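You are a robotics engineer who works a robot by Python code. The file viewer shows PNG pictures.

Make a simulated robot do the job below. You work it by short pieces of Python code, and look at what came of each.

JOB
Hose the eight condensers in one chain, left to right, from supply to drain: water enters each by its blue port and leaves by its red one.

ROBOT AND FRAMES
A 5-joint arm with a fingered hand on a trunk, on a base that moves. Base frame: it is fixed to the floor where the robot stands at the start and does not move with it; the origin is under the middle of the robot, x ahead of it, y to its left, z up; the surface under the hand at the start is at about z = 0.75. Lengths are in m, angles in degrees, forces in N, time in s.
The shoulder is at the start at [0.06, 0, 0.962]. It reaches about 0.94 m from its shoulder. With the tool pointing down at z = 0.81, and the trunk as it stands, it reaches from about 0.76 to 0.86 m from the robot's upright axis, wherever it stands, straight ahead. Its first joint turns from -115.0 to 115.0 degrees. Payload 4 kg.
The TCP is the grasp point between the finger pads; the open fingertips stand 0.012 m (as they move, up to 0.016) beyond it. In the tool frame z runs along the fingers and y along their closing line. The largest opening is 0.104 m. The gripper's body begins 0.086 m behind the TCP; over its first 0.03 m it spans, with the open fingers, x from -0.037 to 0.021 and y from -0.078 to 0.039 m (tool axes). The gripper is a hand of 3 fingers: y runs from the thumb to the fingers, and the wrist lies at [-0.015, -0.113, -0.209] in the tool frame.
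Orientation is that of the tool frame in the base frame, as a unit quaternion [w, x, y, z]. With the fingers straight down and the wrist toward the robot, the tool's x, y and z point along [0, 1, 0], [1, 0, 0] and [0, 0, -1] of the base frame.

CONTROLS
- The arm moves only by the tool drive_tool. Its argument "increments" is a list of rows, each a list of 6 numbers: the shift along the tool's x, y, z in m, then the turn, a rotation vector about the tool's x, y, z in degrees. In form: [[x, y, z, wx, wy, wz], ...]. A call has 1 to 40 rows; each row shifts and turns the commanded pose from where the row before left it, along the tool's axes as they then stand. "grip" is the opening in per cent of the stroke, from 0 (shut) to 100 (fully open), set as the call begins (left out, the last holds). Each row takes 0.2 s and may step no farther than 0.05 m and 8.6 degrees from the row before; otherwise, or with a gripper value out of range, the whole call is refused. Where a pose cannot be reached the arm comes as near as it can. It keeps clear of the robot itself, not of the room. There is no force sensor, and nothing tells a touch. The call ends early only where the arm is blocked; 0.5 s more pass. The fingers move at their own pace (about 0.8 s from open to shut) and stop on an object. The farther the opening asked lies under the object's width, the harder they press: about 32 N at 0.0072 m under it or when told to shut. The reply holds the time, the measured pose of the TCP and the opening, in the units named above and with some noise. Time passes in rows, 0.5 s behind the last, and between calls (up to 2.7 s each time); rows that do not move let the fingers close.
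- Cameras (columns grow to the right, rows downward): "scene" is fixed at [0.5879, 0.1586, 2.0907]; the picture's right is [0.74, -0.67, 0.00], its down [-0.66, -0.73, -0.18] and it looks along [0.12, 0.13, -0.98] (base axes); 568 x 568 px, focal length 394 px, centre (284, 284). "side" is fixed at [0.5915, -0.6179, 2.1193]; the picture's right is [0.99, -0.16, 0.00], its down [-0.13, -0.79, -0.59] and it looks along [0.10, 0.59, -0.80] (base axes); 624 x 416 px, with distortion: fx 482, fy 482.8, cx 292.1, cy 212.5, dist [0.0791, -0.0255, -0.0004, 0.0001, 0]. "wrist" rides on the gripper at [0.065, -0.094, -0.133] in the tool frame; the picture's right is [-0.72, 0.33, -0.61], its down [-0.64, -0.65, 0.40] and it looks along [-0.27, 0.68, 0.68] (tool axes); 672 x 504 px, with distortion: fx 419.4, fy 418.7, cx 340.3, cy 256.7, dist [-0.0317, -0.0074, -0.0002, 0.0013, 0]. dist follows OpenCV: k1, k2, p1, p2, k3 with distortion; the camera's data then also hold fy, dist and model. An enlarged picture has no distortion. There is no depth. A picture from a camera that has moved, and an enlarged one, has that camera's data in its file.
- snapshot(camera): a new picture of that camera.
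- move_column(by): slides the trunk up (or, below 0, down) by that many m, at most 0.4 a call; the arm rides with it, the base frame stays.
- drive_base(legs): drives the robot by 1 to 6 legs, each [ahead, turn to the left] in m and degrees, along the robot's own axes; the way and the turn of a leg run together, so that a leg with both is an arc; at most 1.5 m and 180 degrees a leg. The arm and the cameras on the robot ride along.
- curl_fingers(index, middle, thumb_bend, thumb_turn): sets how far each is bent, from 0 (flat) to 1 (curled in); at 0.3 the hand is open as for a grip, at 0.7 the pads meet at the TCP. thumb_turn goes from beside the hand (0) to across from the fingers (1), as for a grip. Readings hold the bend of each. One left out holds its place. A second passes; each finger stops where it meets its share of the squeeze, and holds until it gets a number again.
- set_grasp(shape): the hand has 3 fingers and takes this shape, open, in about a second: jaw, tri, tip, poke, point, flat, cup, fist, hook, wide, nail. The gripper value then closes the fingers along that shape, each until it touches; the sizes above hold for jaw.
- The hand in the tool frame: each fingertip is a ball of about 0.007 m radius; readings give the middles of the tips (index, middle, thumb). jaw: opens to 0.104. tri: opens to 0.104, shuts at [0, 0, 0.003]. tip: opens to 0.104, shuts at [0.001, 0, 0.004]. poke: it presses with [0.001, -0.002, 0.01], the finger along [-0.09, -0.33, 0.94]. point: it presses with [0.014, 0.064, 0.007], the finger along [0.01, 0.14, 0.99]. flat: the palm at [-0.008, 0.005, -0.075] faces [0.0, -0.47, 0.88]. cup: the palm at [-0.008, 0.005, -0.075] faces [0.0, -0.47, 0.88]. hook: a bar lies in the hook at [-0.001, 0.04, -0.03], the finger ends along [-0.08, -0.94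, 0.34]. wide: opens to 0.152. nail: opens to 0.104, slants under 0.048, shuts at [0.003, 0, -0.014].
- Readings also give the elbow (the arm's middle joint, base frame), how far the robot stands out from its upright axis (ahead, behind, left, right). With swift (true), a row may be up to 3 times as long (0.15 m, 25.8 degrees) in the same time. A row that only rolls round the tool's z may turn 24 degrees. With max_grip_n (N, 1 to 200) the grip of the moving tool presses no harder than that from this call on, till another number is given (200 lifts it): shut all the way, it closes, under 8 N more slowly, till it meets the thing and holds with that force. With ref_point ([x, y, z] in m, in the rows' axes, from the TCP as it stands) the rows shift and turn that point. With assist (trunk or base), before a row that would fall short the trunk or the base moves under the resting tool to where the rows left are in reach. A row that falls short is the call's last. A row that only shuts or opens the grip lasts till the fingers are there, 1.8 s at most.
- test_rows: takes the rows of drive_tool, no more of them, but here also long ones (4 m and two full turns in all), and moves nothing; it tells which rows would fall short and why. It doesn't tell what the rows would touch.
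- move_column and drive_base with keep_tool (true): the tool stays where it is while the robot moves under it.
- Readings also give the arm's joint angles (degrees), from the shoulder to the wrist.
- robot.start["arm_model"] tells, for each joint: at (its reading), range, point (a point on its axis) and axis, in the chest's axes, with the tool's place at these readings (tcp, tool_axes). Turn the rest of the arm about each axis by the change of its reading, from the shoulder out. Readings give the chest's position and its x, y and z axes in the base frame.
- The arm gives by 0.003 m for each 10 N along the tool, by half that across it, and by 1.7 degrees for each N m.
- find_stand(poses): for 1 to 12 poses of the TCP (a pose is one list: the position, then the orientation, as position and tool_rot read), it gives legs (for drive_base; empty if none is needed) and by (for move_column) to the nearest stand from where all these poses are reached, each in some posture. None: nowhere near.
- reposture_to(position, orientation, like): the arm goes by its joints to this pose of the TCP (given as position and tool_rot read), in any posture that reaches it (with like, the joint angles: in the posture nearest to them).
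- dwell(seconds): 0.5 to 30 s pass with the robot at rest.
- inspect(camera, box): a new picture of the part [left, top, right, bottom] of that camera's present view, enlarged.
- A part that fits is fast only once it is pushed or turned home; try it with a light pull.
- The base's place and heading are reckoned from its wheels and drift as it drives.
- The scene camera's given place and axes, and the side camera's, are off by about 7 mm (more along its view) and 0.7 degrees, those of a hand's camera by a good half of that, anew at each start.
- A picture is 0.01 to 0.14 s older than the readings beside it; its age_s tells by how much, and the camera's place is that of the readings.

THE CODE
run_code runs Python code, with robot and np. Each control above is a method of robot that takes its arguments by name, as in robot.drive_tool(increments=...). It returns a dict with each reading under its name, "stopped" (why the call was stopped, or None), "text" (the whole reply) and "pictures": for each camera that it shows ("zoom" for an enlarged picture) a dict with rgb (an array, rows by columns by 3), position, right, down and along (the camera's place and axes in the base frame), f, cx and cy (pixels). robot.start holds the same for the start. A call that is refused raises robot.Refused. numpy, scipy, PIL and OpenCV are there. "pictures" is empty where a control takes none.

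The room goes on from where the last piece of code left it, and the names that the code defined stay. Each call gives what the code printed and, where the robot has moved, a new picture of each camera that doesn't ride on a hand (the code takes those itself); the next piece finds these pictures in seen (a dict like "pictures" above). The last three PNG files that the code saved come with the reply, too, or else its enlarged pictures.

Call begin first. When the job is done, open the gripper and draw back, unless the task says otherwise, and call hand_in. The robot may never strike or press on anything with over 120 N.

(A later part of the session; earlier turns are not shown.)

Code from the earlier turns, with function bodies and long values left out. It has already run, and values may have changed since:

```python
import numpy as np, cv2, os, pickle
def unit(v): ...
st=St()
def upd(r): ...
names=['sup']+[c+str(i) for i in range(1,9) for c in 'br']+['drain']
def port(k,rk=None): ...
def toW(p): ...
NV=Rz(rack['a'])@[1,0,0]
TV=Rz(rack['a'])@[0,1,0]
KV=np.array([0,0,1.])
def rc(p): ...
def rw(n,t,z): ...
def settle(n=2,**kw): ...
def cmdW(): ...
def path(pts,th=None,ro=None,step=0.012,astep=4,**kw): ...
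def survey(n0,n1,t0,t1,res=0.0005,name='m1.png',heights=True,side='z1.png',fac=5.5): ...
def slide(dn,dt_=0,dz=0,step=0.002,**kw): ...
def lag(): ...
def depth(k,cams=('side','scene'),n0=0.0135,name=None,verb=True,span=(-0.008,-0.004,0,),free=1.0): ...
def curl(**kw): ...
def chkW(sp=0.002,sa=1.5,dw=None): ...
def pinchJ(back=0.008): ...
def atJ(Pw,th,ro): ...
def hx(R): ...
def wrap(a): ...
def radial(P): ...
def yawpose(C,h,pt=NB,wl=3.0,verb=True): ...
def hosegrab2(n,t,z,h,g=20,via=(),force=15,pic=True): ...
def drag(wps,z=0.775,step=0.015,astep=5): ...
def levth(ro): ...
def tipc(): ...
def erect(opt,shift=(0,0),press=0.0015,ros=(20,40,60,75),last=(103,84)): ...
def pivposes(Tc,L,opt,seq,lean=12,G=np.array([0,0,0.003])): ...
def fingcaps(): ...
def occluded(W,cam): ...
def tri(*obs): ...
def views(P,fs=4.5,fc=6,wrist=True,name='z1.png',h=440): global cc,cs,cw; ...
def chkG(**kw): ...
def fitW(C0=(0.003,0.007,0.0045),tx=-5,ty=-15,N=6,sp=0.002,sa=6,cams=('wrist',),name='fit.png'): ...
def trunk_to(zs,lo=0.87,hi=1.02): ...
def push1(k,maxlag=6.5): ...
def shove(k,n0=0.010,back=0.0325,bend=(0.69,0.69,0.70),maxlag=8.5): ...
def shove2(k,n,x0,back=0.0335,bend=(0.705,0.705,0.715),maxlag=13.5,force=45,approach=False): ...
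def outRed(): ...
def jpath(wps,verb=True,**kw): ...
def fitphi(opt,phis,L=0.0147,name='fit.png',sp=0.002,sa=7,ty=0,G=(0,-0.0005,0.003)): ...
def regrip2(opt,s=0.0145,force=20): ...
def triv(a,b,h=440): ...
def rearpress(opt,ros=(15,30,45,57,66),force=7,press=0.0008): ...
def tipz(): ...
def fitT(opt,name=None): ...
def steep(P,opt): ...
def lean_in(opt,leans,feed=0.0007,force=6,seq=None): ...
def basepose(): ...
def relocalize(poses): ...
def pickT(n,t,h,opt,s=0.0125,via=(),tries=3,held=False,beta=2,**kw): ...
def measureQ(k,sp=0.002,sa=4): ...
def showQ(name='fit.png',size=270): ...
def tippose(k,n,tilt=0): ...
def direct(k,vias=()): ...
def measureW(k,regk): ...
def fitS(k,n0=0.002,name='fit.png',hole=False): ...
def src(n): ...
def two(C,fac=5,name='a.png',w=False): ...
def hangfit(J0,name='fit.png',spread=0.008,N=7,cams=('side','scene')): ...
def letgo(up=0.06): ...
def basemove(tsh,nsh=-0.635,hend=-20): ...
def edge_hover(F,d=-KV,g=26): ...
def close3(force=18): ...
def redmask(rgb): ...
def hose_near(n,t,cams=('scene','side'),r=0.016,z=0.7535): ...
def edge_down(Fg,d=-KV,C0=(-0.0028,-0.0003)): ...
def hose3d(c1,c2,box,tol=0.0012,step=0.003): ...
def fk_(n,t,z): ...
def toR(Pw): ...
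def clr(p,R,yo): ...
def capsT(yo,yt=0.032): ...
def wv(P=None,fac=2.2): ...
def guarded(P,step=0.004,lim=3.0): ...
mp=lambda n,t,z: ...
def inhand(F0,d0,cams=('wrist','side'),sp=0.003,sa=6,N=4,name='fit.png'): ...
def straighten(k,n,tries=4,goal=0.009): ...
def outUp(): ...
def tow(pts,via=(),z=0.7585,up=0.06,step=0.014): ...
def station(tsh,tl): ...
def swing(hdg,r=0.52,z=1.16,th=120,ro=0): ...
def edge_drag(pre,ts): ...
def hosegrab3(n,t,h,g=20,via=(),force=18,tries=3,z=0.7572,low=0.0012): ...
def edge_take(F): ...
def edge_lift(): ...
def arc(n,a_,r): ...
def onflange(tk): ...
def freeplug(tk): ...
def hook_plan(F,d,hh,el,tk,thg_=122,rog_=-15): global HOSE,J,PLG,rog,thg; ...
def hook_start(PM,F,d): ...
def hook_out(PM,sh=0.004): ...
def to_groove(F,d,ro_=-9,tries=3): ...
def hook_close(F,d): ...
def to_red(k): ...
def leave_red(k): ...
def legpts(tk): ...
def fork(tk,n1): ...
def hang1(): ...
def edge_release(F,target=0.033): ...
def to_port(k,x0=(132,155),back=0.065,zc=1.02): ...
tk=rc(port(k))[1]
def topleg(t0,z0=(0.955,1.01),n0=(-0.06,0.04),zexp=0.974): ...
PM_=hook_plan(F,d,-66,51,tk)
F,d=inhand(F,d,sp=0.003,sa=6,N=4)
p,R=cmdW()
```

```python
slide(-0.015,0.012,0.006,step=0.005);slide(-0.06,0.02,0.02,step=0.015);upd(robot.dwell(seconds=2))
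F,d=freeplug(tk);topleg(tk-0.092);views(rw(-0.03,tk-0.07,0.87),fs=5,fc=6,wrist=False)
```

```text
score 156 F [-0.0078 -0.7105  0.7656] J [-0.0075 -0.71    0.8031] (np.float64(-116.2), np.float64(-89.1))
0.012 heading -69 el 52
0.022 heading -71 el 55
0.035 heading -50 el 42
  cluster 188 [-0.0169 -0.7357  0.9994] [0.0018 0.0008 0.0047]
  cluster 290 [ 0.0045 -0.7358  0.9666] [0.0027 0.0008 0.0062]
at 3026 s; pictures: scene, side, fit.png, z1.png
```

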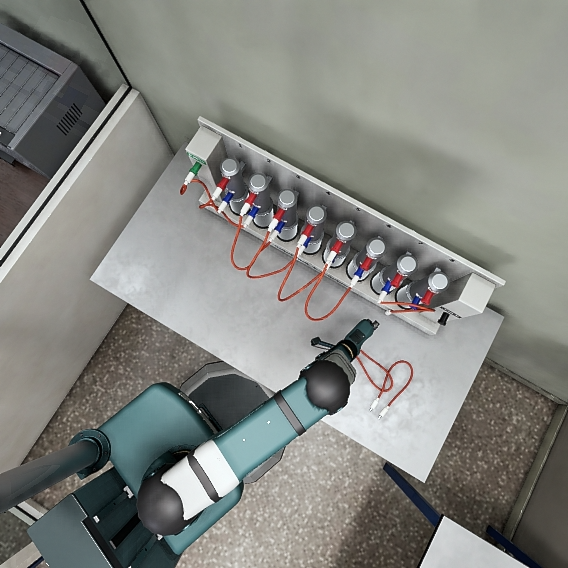

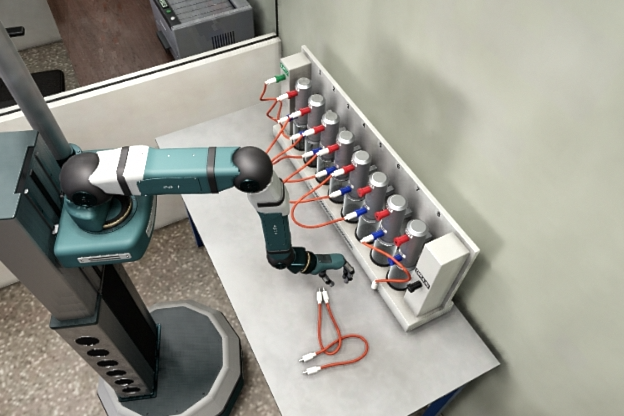

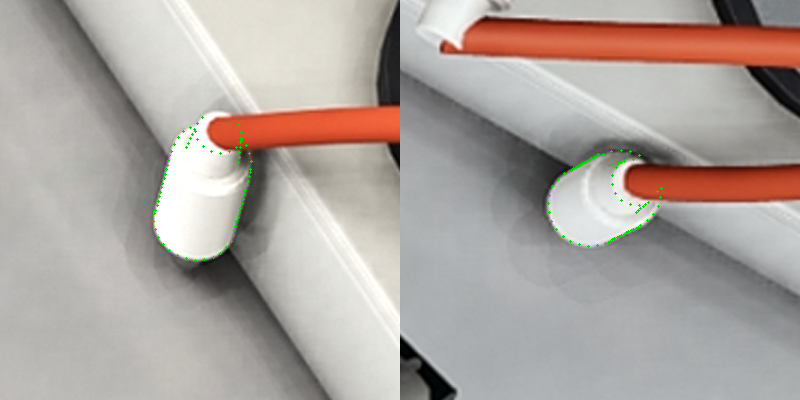

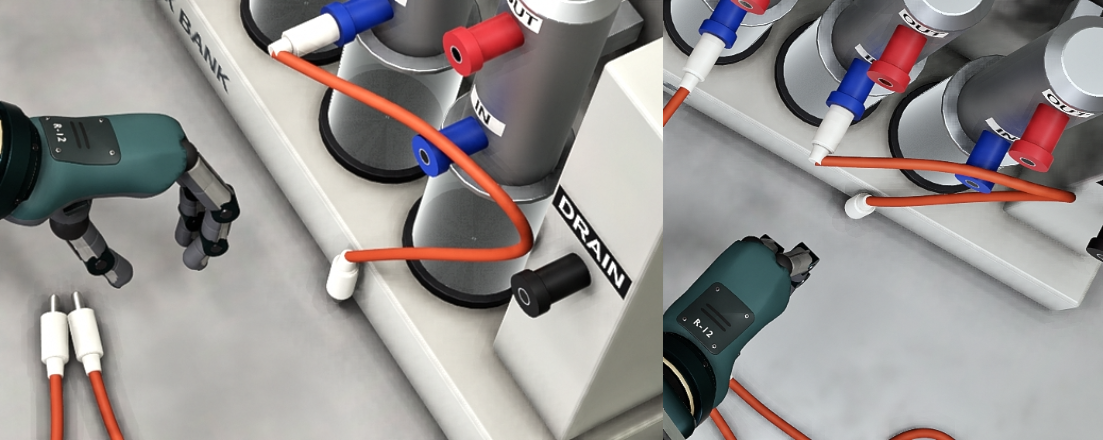

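```python
PM_=hook_plan(F,d,-70,53,tk)
path([PM_[0]-0.02*NV,PM_[0]],step=0.012);settle(1)
ok=guarded(PM_[1],0.012,3.5) and guarded(PM_[2]-0.005*TV,0.008,3.5) and guarded(PM_[3]-0.012*TV,0.006,3.5);print(ok)
upd(robot.dwell(seconds=1.0));p,R=cmdW();print([rc(p+R@x) for x in st.tips])
M=p+R@st.tips[1];J1=M-0.016*NV+0.008*TV;J1[2]=0.804;F,d=inhand(J1-0.0375*KV,-KV,sp=0.005,sa=6,N=8);print('J',rc(F-0.0375*d))
```

```text
[-0.0508 -0.685   0.8295] [25.7 30.4 45.9] (0.0247, 'hand[2, 36, -90]', 'b7') [ 83.  87. -48.] True
[ 0.0063 -0.6984  0.8215] [11.9 12.8 15.8] (0.0132, 'hand[-2, -8, -126]', 'b7') [ 88.  72. -38.] True
[ 0.0095 -0.7115  0.8175] [ 9.7  5.2 12.2] (0.018, 'hand[12, 38, -68]', 'condenser') [ 89.  69. -36.] True
[-0.021  -0.7226  0.8175] [16.3  2.8  4.3] (0.0354, 'hand[6, 2, -116]', 'b7') [ 87.  75. -41.] True
[-0.0235 -0.7216  0.8021] [11.2  0.2 -0.6] (0.0468, 'hand[2, 6, -116]', 'b7') [ 90.  73. -41.] True
True
[array([-0.0171, -0.718 ,  0.8138]), array([-0.0216, -0.7342,  0.817 ]), array([-0.0585, -0.7161,  0.802 ])]
score 160 F [-0.0387 -0.7236  0.7667] [ -2.3 -89.6] C [  1.6 -17.5  27.9] J [ -3.2 -10.4   8.1] tilt [ 12.8 -19.3]
J [-0.0389 -0.7236  0.8042]
at 3038 s; pictures: scene, side, fit.png
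```

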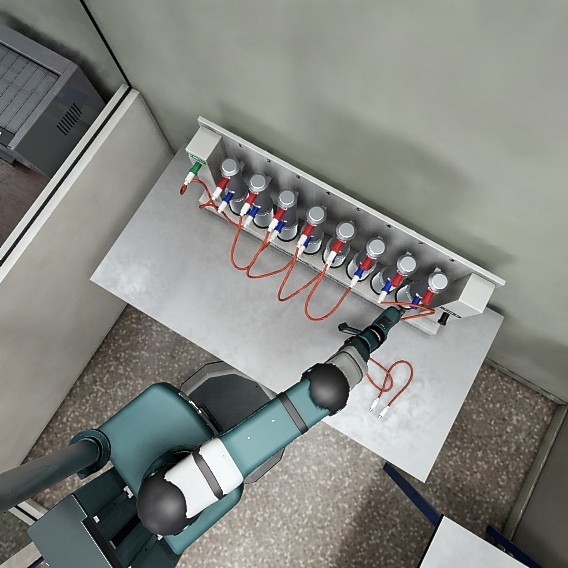

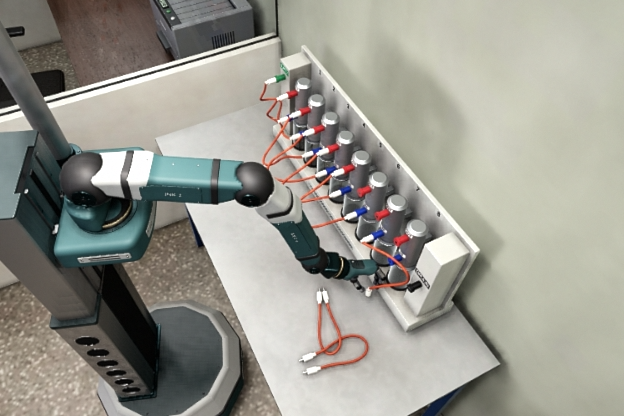

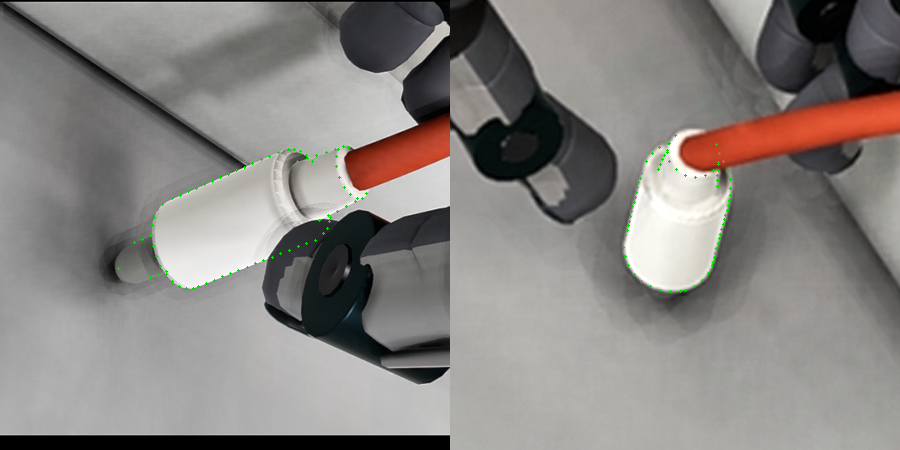

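```python
ok=guarded(toW(st.cp)-0.005*NV-0.001*TV-0.015*KV,0.004,3.5);upd(robot.dwell(seconds=0.6))
F,d=inhand(F,d,sp=0.003,sa=6,N=5);p,R=cmdW();print([rc(p+R@x) for x in st.tips],'J',rc(F-0.0375*d))
```

```text
score 171 F [-0.0355 -0.7229  0.7643] [-16.9 -89.5] C [ 2.9 -6.1 17.9] J [-1.8  1.  -1.8] tilt [ 12.7 -19.1]
[array([-0.0221, -0.7191,  0.7988]), array([-0.0266, -0.7352,  0.802 ]), array([-0.0635, -0.717 ,  0.787 ])] J [-0.0358 -0.7228  0.8018]
at 3042 s; pictures: scene, side, fit.png
```

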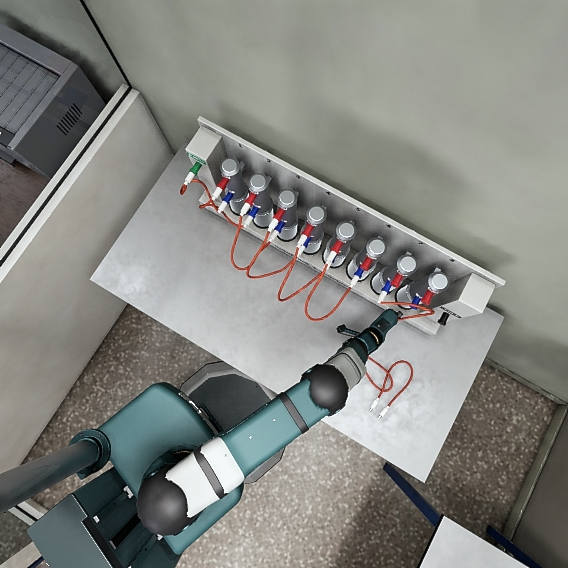

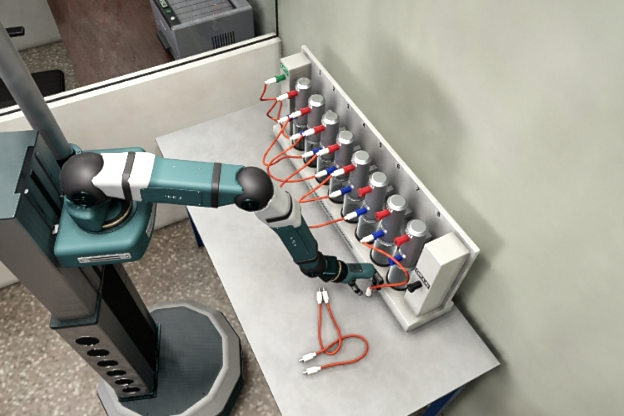

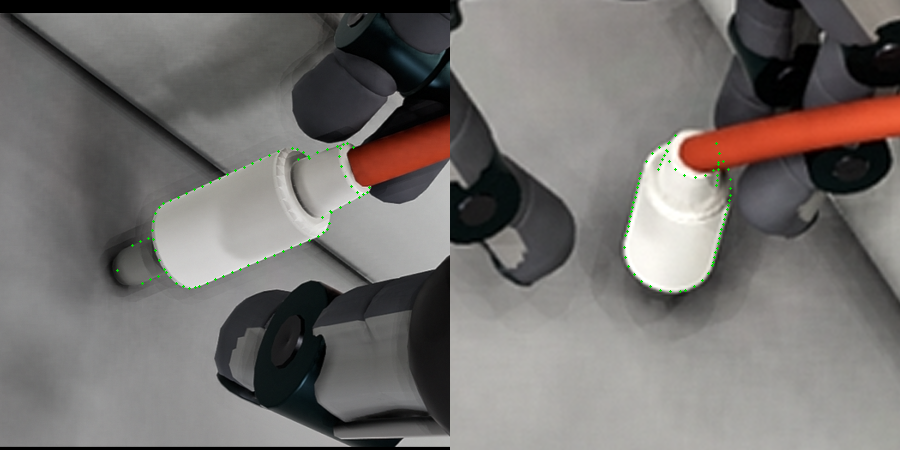

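```python
F,d=to_groove(F,d);print(lag()[0])
Jt=st.Ft-0.0375*st.dt
if abs(Jt[0]+0.0035)<0.003: F,d=hook_close(F,d)
```

```text
score 176 F [-0.0362 -0.7234  0.7637] [ 53.2 -86.2] C [-0.8 -7.3 18.6] J [-5.1 -0.2 -1.2] tilt [ 11.3 -19.3]
[-0.3 -1.4  0.1]
score 180 F [-0.0363 -0.7227  0.764 ] [101.6 -85.3] C [-3.4 -1.4  2.5] J [ -7.7   6.9 -16.8] tilt [ 11.6 -22.8]
   curl {'thumb_bend': 0.73} [0.62, 0.63, 0.72, 1.0] [[5.2, 16.4, 4.6], [-11.3, 15.6, 6.2], [2.9, -5.1, 2.1]] gap 0.0067 None
score 73 F [-0.0278 -0.7251  0.7659] [ 19.  -81.3] C [-2.4  6.8  3.7] J [ -7.3  11.9 -16.7] tilt [ 13.3 -13.5]
inside 6.4 mm, to index 12.2 middle 12.6 thumb 12.9, middle ahead -3.1, pinch behind face 14.5 [-0.2 -2.4  0. ]
at 3048 s; pictures: scene, side, fit2.png, fit.png
```

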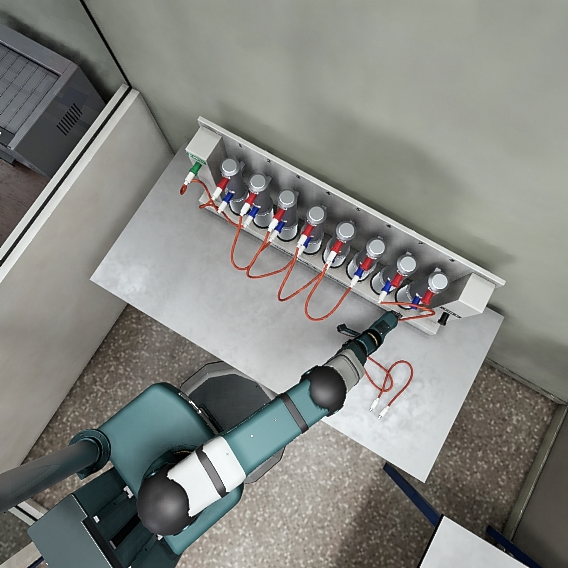

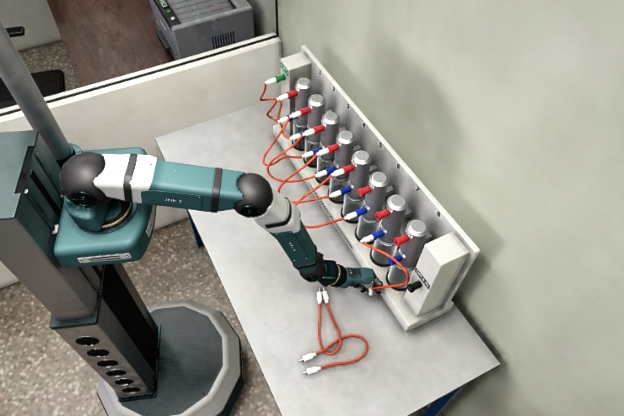

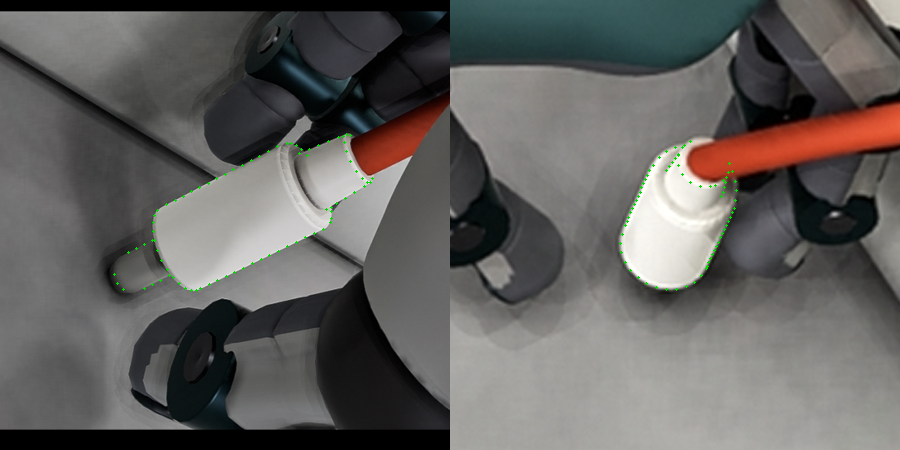

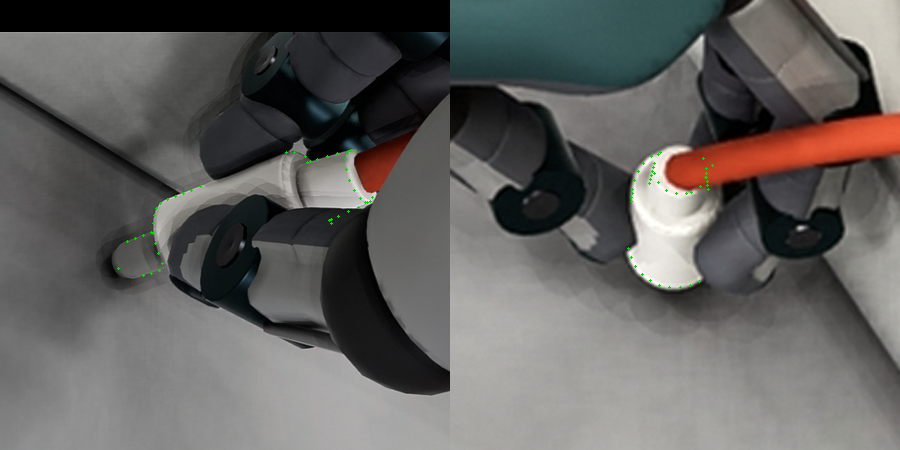

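```python
k='r6';to_red(k)
n=push1(k,maxlag=4.5);print(n)
if 0.003<n<0.0085: n=straighten(k,n,tries=3)
print(n,(st.tips*1e3).round(1).tolist());two(port(k)-0.04*NV-0.04*KV-0.04*TV,fac=4.5)
```

```text
141 146 [ -7.  40.   0. 126.   0. -26. 146.] True [-0.1023 -0.5517  1.0586]
[[7.0, 16.4, 4.9], [-11.0, 17.9, 6.8], [-0.4, -3.1, 2.1]]
t 3060.7 score 73/118 tip (n,t,z) [-67.1   0.1   0.3] rear (t,z) [-0.4 -1.4] dir [0.5 1.9] | hand C [-1.8  6.6  7.1] beta 69.3 psi -15.4 gap 0.0055
inside 5.7 mm, to index 13.1 middle 13.6 thumb 10.8, middle ahead -3.2, pinch behind face 17.4
143.1042084321795 148.47285422447422
t 3061.9 score 81/128 tip (n,t,z) [-24.3   0.1  -1.5] rear (t,z) [ 0.1 -2.1] dir [-0.1  0.7] | hand C [-2.3  8.   8.4] beta 68.6 psi -16.1 gap 0.0054
inside 7.0 mm, to index 12.5 middle 11.7 thumb 13.5, middle ahead -3.4, pinch behind face 18.1
t 3062.9 score 73/115 tip (n,t,z) [-4.5  0.4  0.2] rear (t,z) [-1.   2.3] dir [ 1.6 -2.4] | hand C [-1.6  7.1  7.4] beta 71.4 psi -14.5 gap 0.0054
t 3066.8 score 78/113 tip (n,t,z) [-3.5  0.5  1.9] rear (t,z) [0.7 0.5] dir [-0.3  1.5] | hand C [-1.9  6.   6.6] beta 69.8 psi -15.8 gap 0.0055
t 3071.7 score 62/109 tip (n,t,z) [ 3.7 -0.2  1.1] rear (t,z) [ 0.2 -4.5] dir [-0.4  6.3] | hand C [-2.5  7.8  5.5] beta 65.2 psi -20.1 gap 0.0055
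   lag [ 0.3 -0.3 -0.7] [-0.4 -0.1  0.2]
   7.2 [-1.  -0.3  0.3]   8.7 [-2.3 -1.7 -0.6]   9.3 [-2.9 -0.6 -1.2]
  depth r6 score 54 tip (n,t,z) [ 9.2  0.1 -0.1] rear (t,z) [-0.1 -0.3] dir [0.3 0.2] lag [-2.9 -0.6 -1.2] [-0.8 -0.1  0.5]
0.009263292758575275
0.009263292758575275 [[6.9, 14.1, 4.8], [-10.2, 16.9, 6.3], [-0.6, -4.9, 0.6]]
at 3074 s; pictures: scene, side, fit2.png, fit.png, a.png
```

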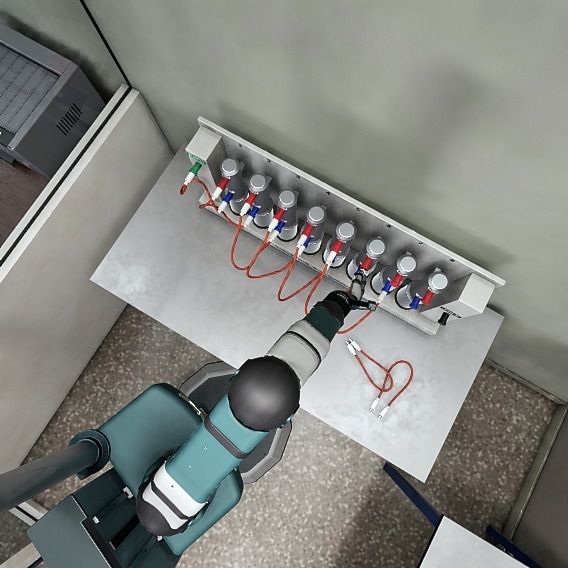

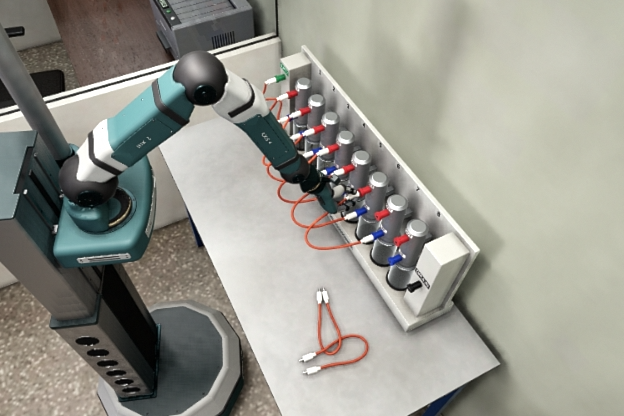

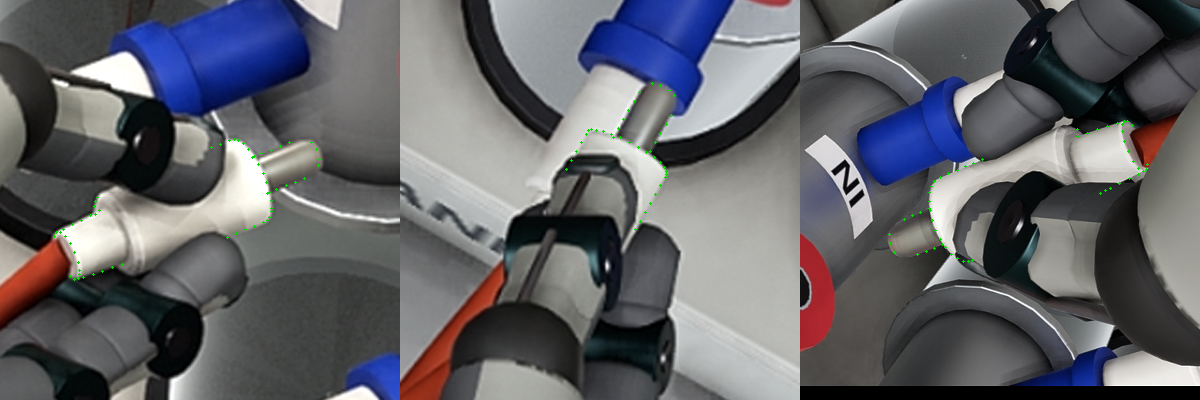

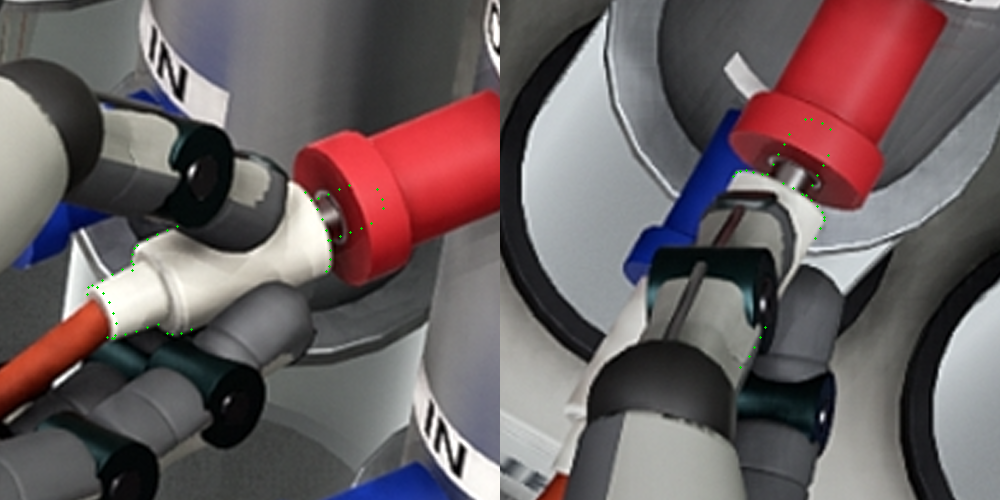

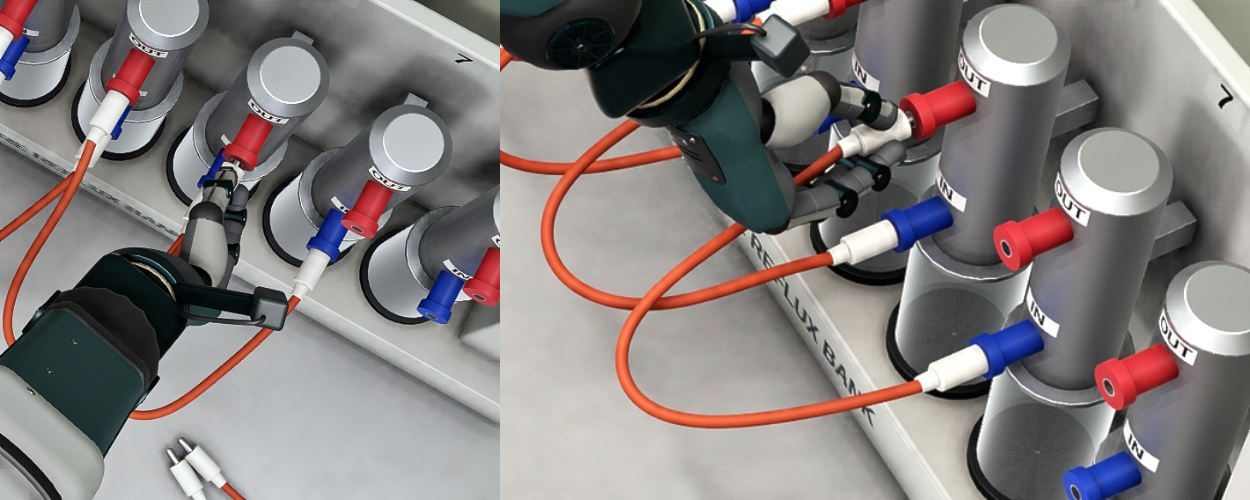

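```python
curl(index=0.56,middle=0.55,thumb_bend=0.60)
n=depth(k,n0=n,span=(0,),verb=True)
n=shove2(k,n,(st.cth,st.cro));print(n)
if n>0.0135:
    leave_red(k)
    for kk in ('r6','b7'): depth(kk,span=(0,))
```

```text
curl {'index': 0.56, 'middle': 0.55, 'thumb_bend': 0.6} [0.56, 0.55, 0.6, 1.0] [[6.1, 25.6, 5.3], [-10.4, 27.0, 4.3], [-3.2, -20.7, 2.3]] gap 0.0323 None
  depth r6 score 96 tip (n,t,z) [ 9.6 -0.   0.2] rear (t,z) [ 0.8 -1.1] dir [-0.9  1.5] lag [ 2.1 -1.2 -0.8] [-0.6 -0.1  0.3]
   curl {'index': 0.705, 'middle': 0.705, 'thumb_bend': 0.715} [0.67, 0.67, 0.7, 1.0] [[5.4, 9.5, 5.2], [-11.4, 10.3, 5.6], [-1.0, -6.2, 3.4]] gap 0.002 None
   lag [ 1.5  0.  -0.5] [ 0.6  0.3 -0.1]
   9.6 [-1.8 -0.6 -0.8]   9.7 [-4.6 -0.3 -0.7]   9.7 [-6.1 -0.4 -1. ]   12.5 [-3.8  0.2 -0.2]   14.3 [-6.1  0.1  0.4][[6.0, 8.6, 4.9], [-10.6, 10.4, 5.0], [0.3, -6.6, 4.0]]
   curl {'index': 0.56, 'middle': 0.56, 'thumb_bend': 0.56} [0.56, 0.56, 0.56, 1.0] [[5.9, 25.0, 4.8], [-10.4, 25.0, 4.1], [-2.8, -26.0, 2.6]] gap 0.0368 None
  depth r6 score 121 tip (n,t,z) [14.4 -0.2  0.4] rear (t,z) [ 0.4 -0.9] dir [-0.7  1.5] lag [ 2.6  0.2 -0.3] [-0.6 -0.2 -0.1]
0.01435257846842245
  depth r6 score 148 tip (n,t,z) [14.1 -0.1  0.1] rear (t,z) [-0.  -0.1] dir [-0.   0.3] lag [-0.5  1.6  2.8] [ 0.6  0.1 -0.2]
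  depth b7 score 135 tip (n,t,z) [14.3 -0.5  0.4] rear (t,z) [ 1.3 -1.7] dir [-2.   2.4] lag [-0.5  1.6  2.8] [ 0.6  0.1 -0.2]
at 3091 s; pictures: scene, side, fit2.png, fit.png
```

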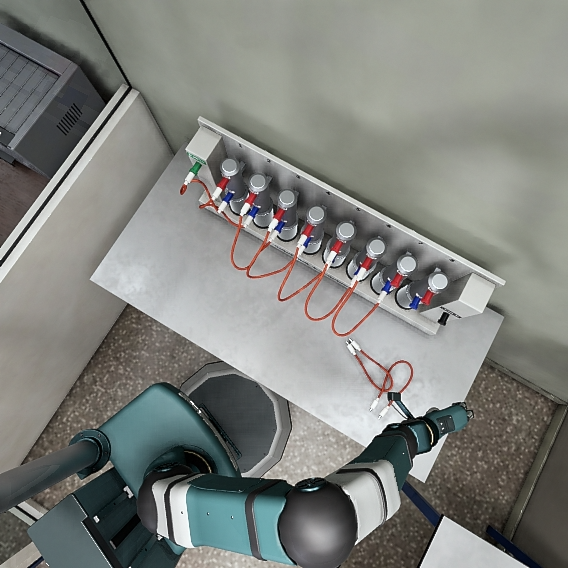

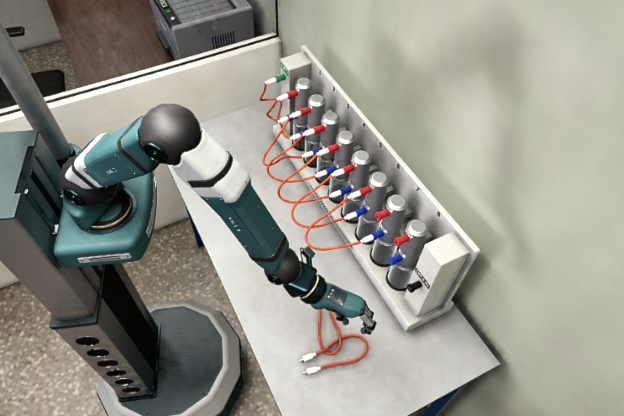

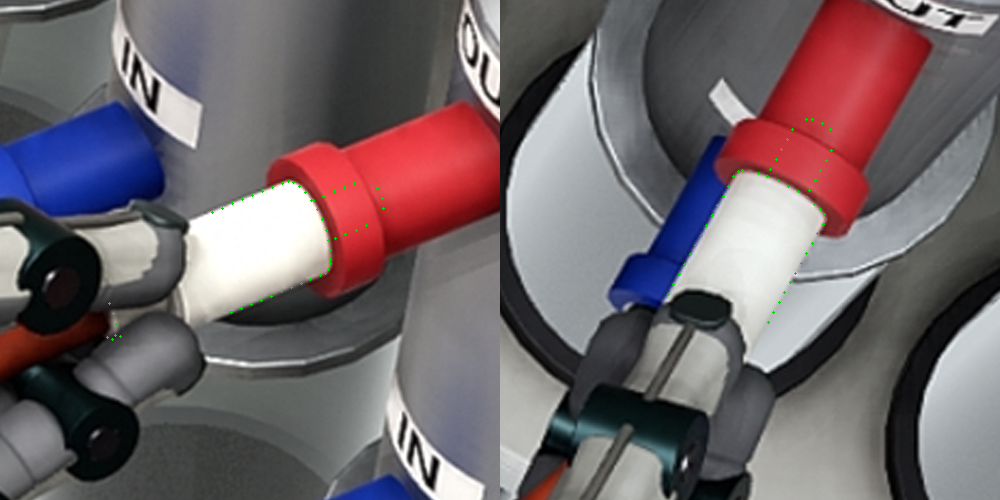

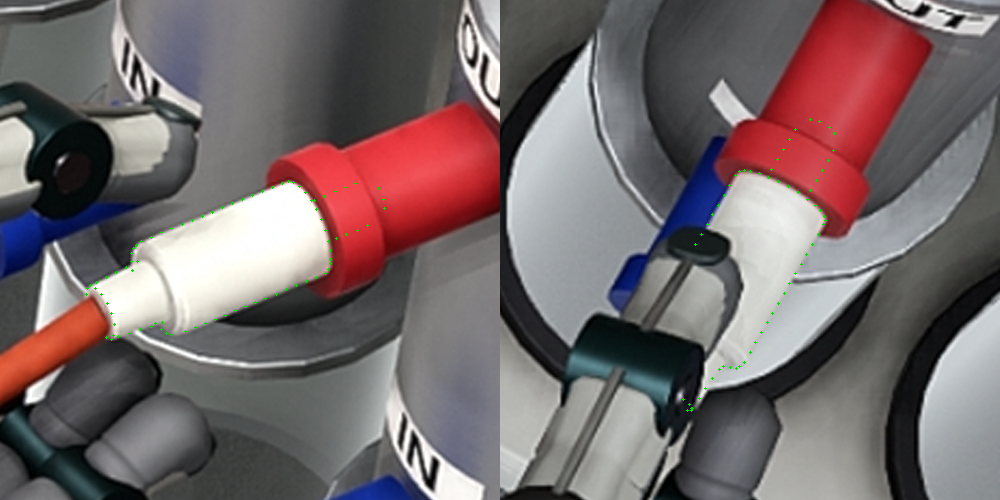

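```python
station(-0.528,(-0.775,-0.87,-0.735));print(names)
```

```text
chest [-0.6876 -0.4138  1.3196] heading -20.0 shoulder [-0.6313 -0.4343  1.3196]
chest [-0.6875 -0.4136  1.3196] heading -20.0 shoulder [-0.6311 -0.4341  1.3196]
chest [-0.6875 -0.4136  1.3196] heading -20.0 shoulder [-0.6311 -0.4341  1.3196]
chest [-0.6873 -0.4137  1.3196] heading -20.0 shoulder [-0.6309 -0.4343  1.3196]
chest [-0.6875 -0.414   1.3196] heading -90.3 shoulder [-0.6878 -0.474   1.3196]
chest [-0.6897 -0.5084  1.3195] heading -19.7 shoulder [-0.6333 -0.5287  1.3195]
chest [-0.6897 -0.5084  1.3195] heading -19.7 shoulder [-0.6333 -0.5287  1.3195]
holes ['b8', 'r8']
T [0.0078 0.0009 0.0003 0.7472] cost 0.1 views 1 tcp shift mm [1.4 4.5 1. ] base [-0.6881 -0.506   1.3205]
holes []
holes ['b8', 'r8']
T [0.0077 0.0009 0.0003 0.7435] cost 0.3 views 2 tcp shift mm [-0.2 -0.1 -0. ] base [-0.6881 -0.5063  1.3205]
chest [-0.6881 -0.5063  1.3205] heading -19.6 shoulder [-0.6316 -0.5264  1.3205]
['sup', 'b1', 'r1', 'b2', 'r2', 'b3', 'r3', 'b4', 'r4', 'b5', 'r5', 'b6', 'r6', 'b7', 'r7', 'b8', 'r8', 'drain']
at 3113 s; pictures: scene, side, 4980_zoom.png, 4987_zoom.png, 4988_zoom.png
```

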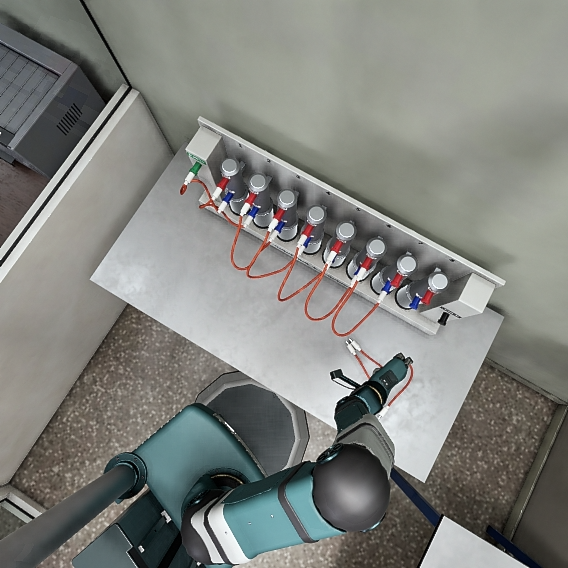

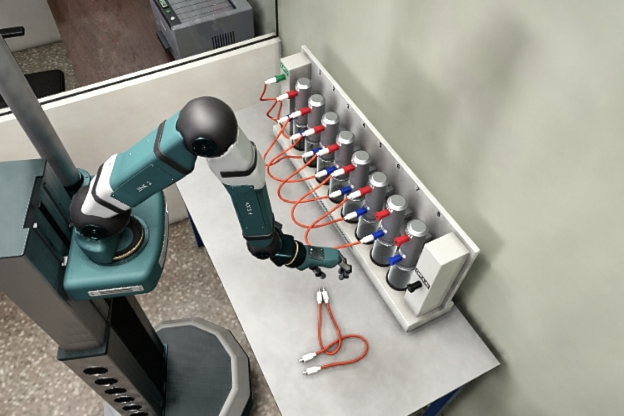

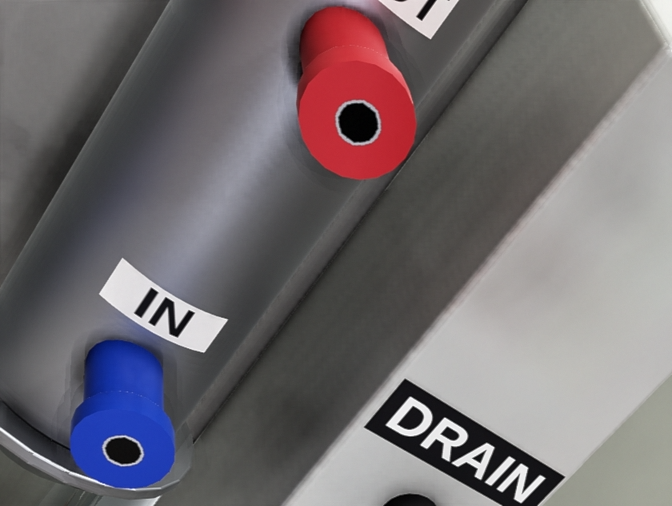

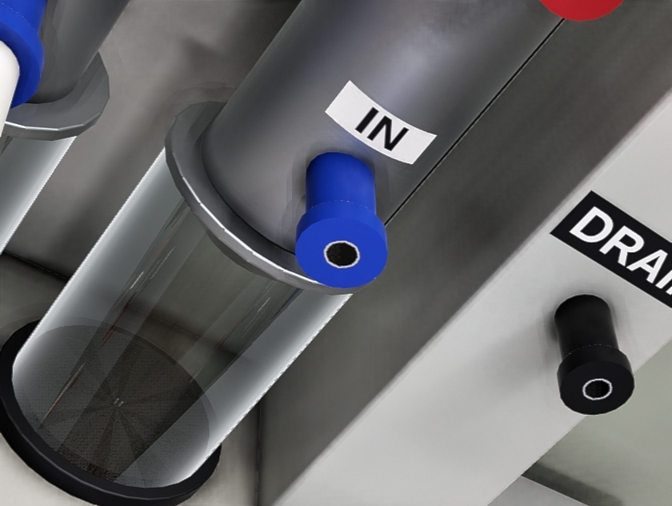

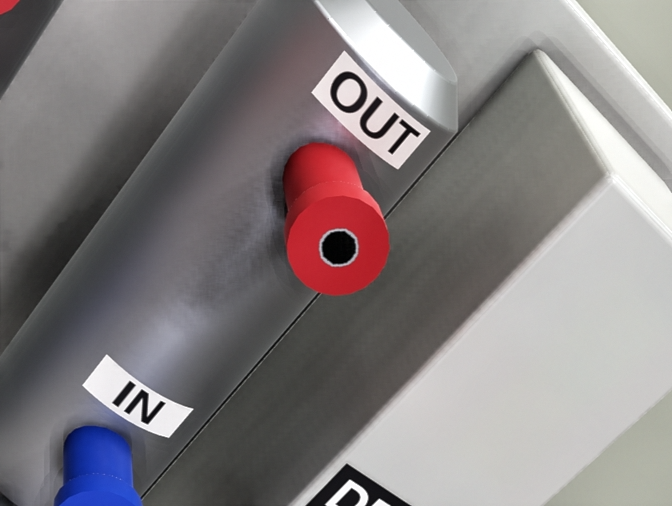

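```python
path([(rw(-0.26,-0.70,0.93),140,0),(rw(-0.29,-0.62,0.87),143,0)],step=0.03,astep=7)
n,t,h=hose_near(-0.130,-0.868)
ok=hosegrab3(n,t,h,via=[(rw(-0.24,-0.78,0.85),143,0),(rw(-0.14,-0.86,0.82),143,0)],low=0.0016,force=22);print(ok)
if ok:
    drag([(n-0.005,t,h,0.79),(-0.16,-0.865,h,0.85),(-0.215,-0.86,h,0.92)],step=0.012);print((st.tips*1e3).round(1).tolist())
    two(rw(-0.22,-0.80,0.80),fac=4)
```

```text
scene [-0.1311 -0.8668] h 43 rel -13 width 7.9 len 31.8
   side [-0.1311 -0.8668] h 43 rel -12 width 8.1 len 31.8
rel -13 th 142 ro 13 x el 8 y el -0 hx 43 [ 17.  92.  70. -19.] True (0.0039, 'hand[-8, -30, -14]', 'table')
lag 0.5 [-2.4 -0.9  3.3]
width 17.8
True
[[5.4, 6.3, -13.1], [-9.1, -2.5, -59.2], [3.1, -11.5, -15.0]]
at 3131 s; pictures: scene, side, w.png, a.png
```

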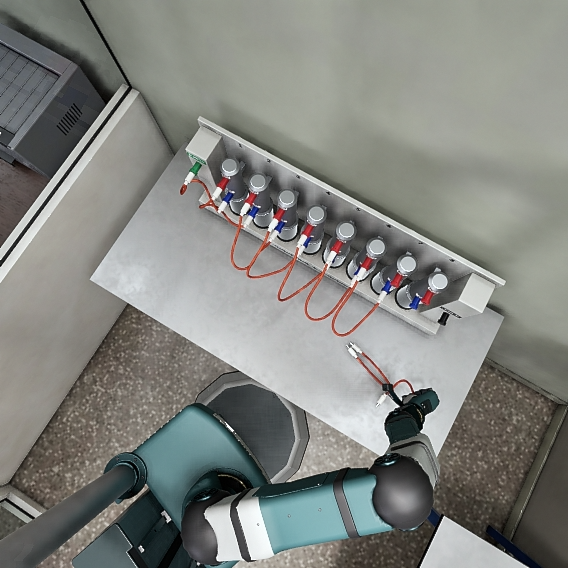

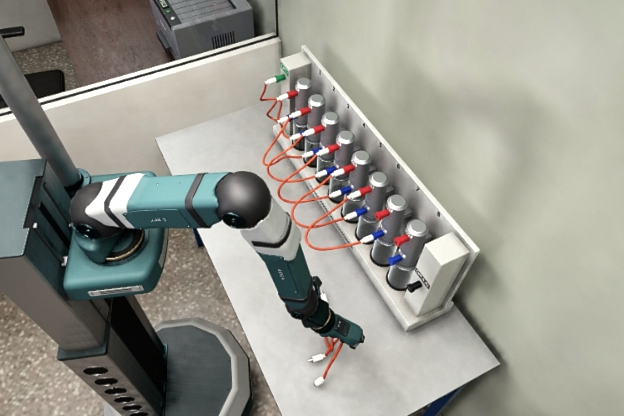

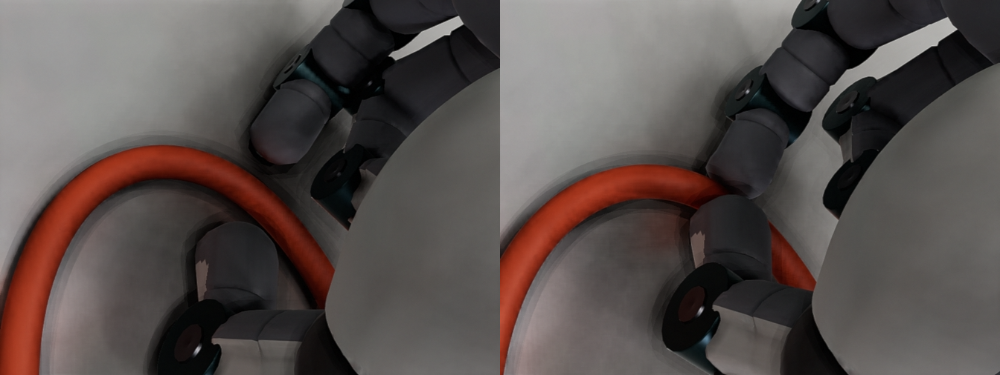

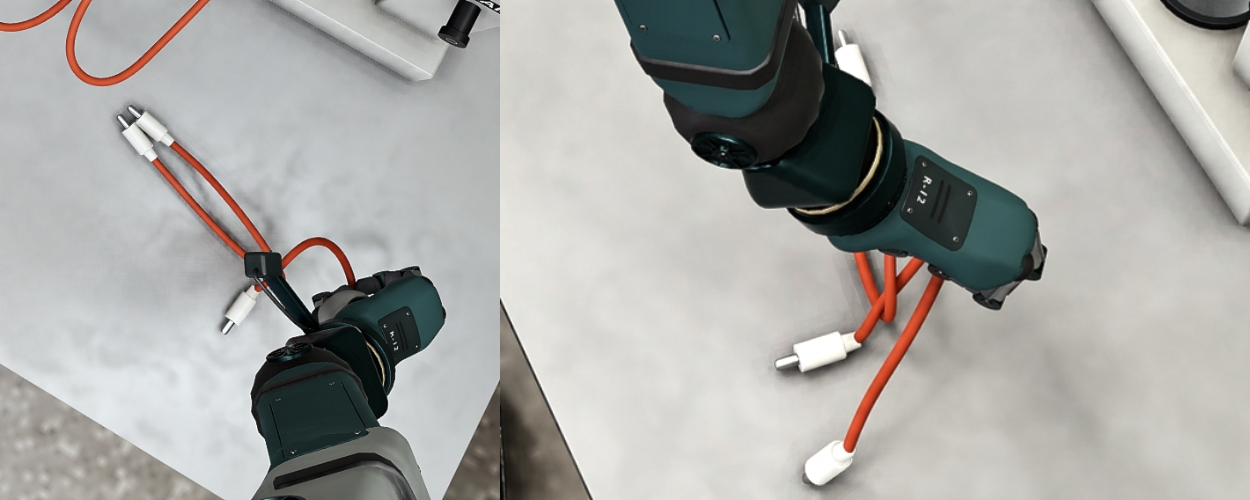

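```python
drag([(-0.225,-0.86,h,0.97),(-0.225,-0.87,h,1.01)],step=0.012);upd(robot.dwell(seconds=0.6));print((st.tips*1e3).round(1).tolist())
views(rw(-0.23,-0.82,0.83),fs=4,fc=5)
```

```text
[[4.0, 4.7, -11.7], [-9.1, -2.5, -59.2], [1.8, -10.5, -13.6]]
at 3137 s; pictures: scene, side, z1.png
```

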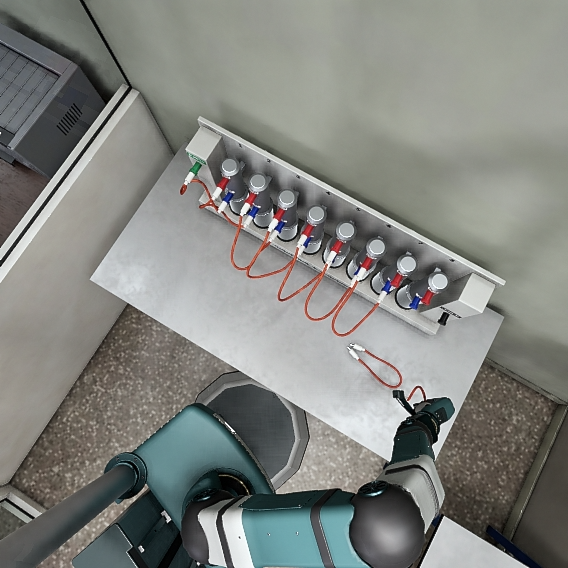

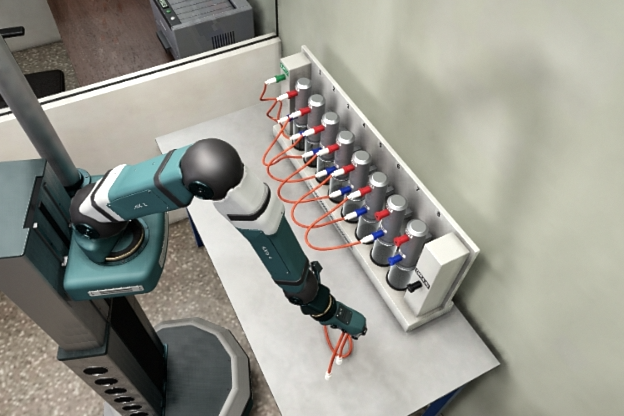

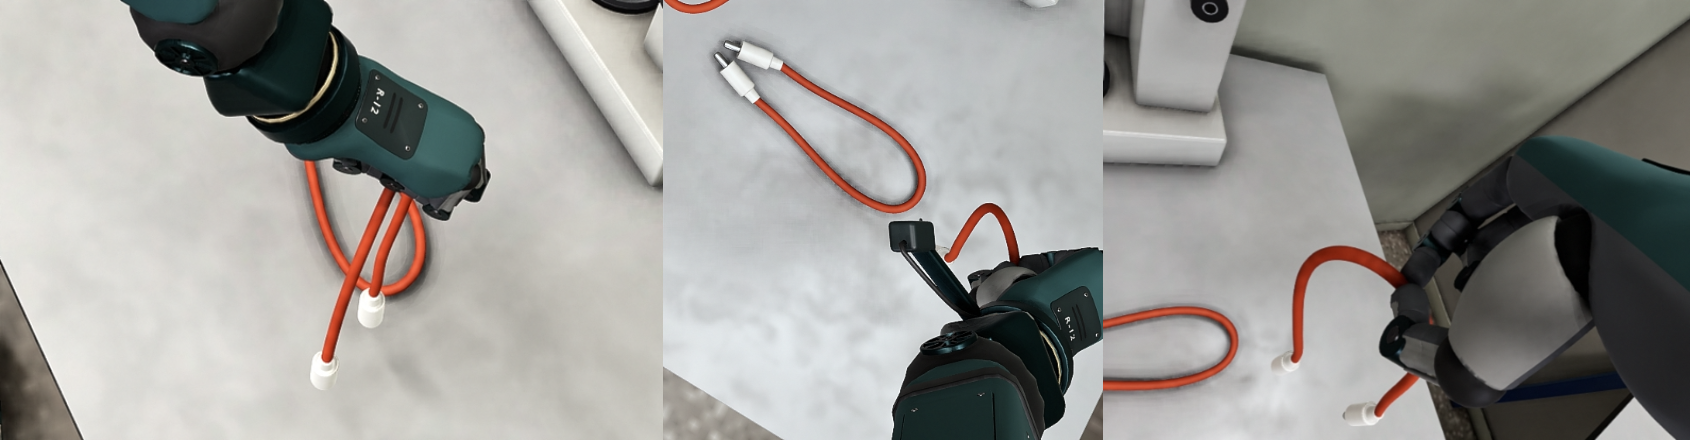

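```python
drag([(-0.26,-0.78,52,1.0),(-0.27,-0.66,68,0.99),(-0.265,-0.58,82,0.95),(-0.255,-0.50,98,0.88),(-0.245,-0.43,112,0.81),(-0.24,-0.38,120,0.766)],step=0.016);print((st.tips*1e3).round(1).tolist())
letgo()
path([(rw(-0.29,-0.30,0.86),143,0)],step=0.03,astep=7)
survey(-0.44,-0.06,-0.98,-0.30,res=0.0007,side=None)
```

```text
[[4.0, 4.7, -11.7], [-9.1, -2.5, -59.2], [1.8, -10.5, -13.6]]
at 3151 s; pictures: scene, side, m1.png
```

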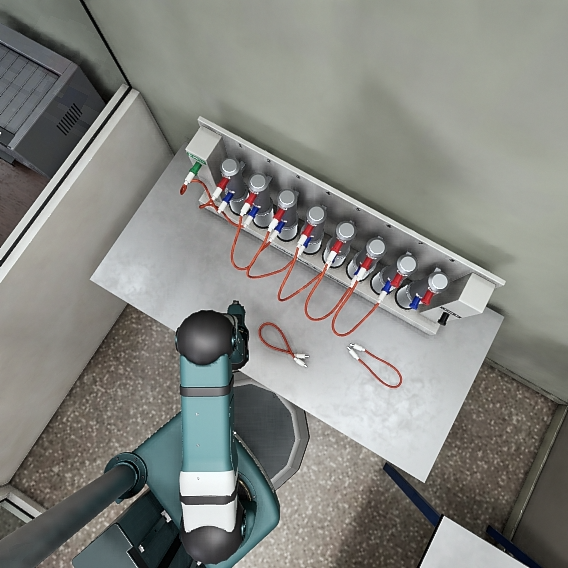

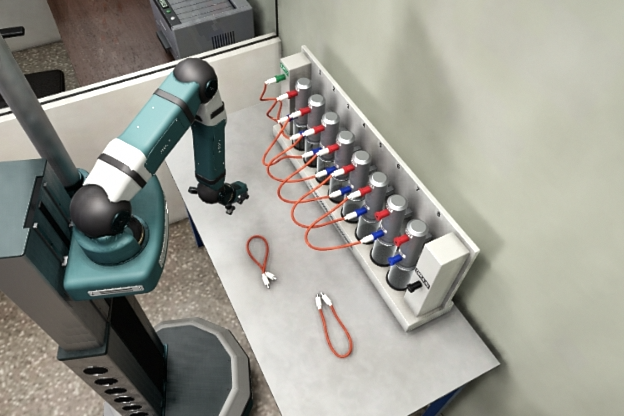

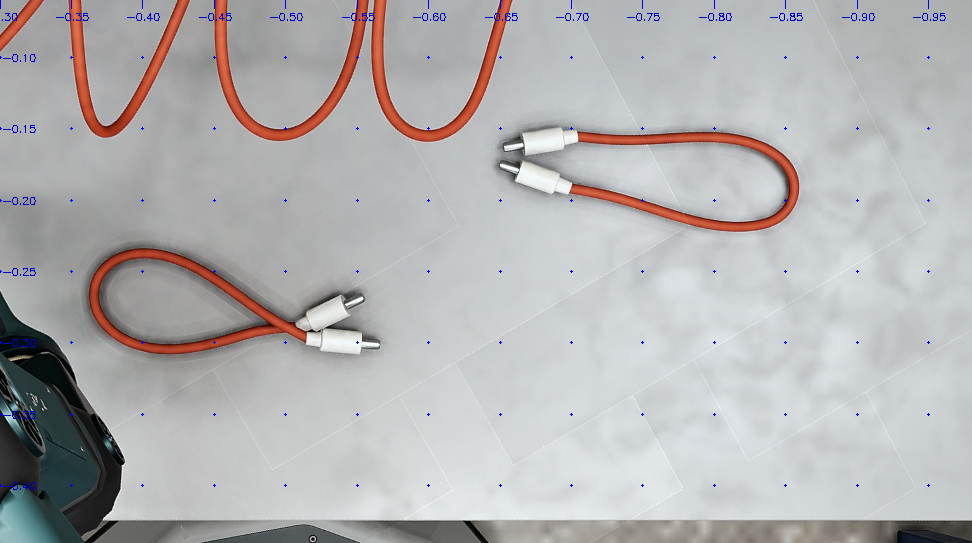

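```python
tow([(-0.188,-0.83),(-0.20,-0.88),(-0.24,-0.97),(-0.30,-0.985),(-0.36,-0.95),(-0.378,-0.86),(-0.355,-0.76),(-0.29,-0.675),(-0.225,-0.615),(-0.205,-0.60)],via=[(rw(-0.29,-0.50,0.87),143,0),(rw(-0.27,-0.72,0.86),143,0)],up=0.04)
path([(rw(-0.28,-0.55,0.84),143,0),(rw(-0.29,-0.36,0.86),143,0)],step=0.03,astep=7)
survey(-0.44,-0.06,-0.98,-0.30,res=0.0007,side=None)
```

```text
lag 1.8 -0.5
end lag [-0.9 -1.4  2.4]
at 3176 s; pictures: scene, side, m1.png
```

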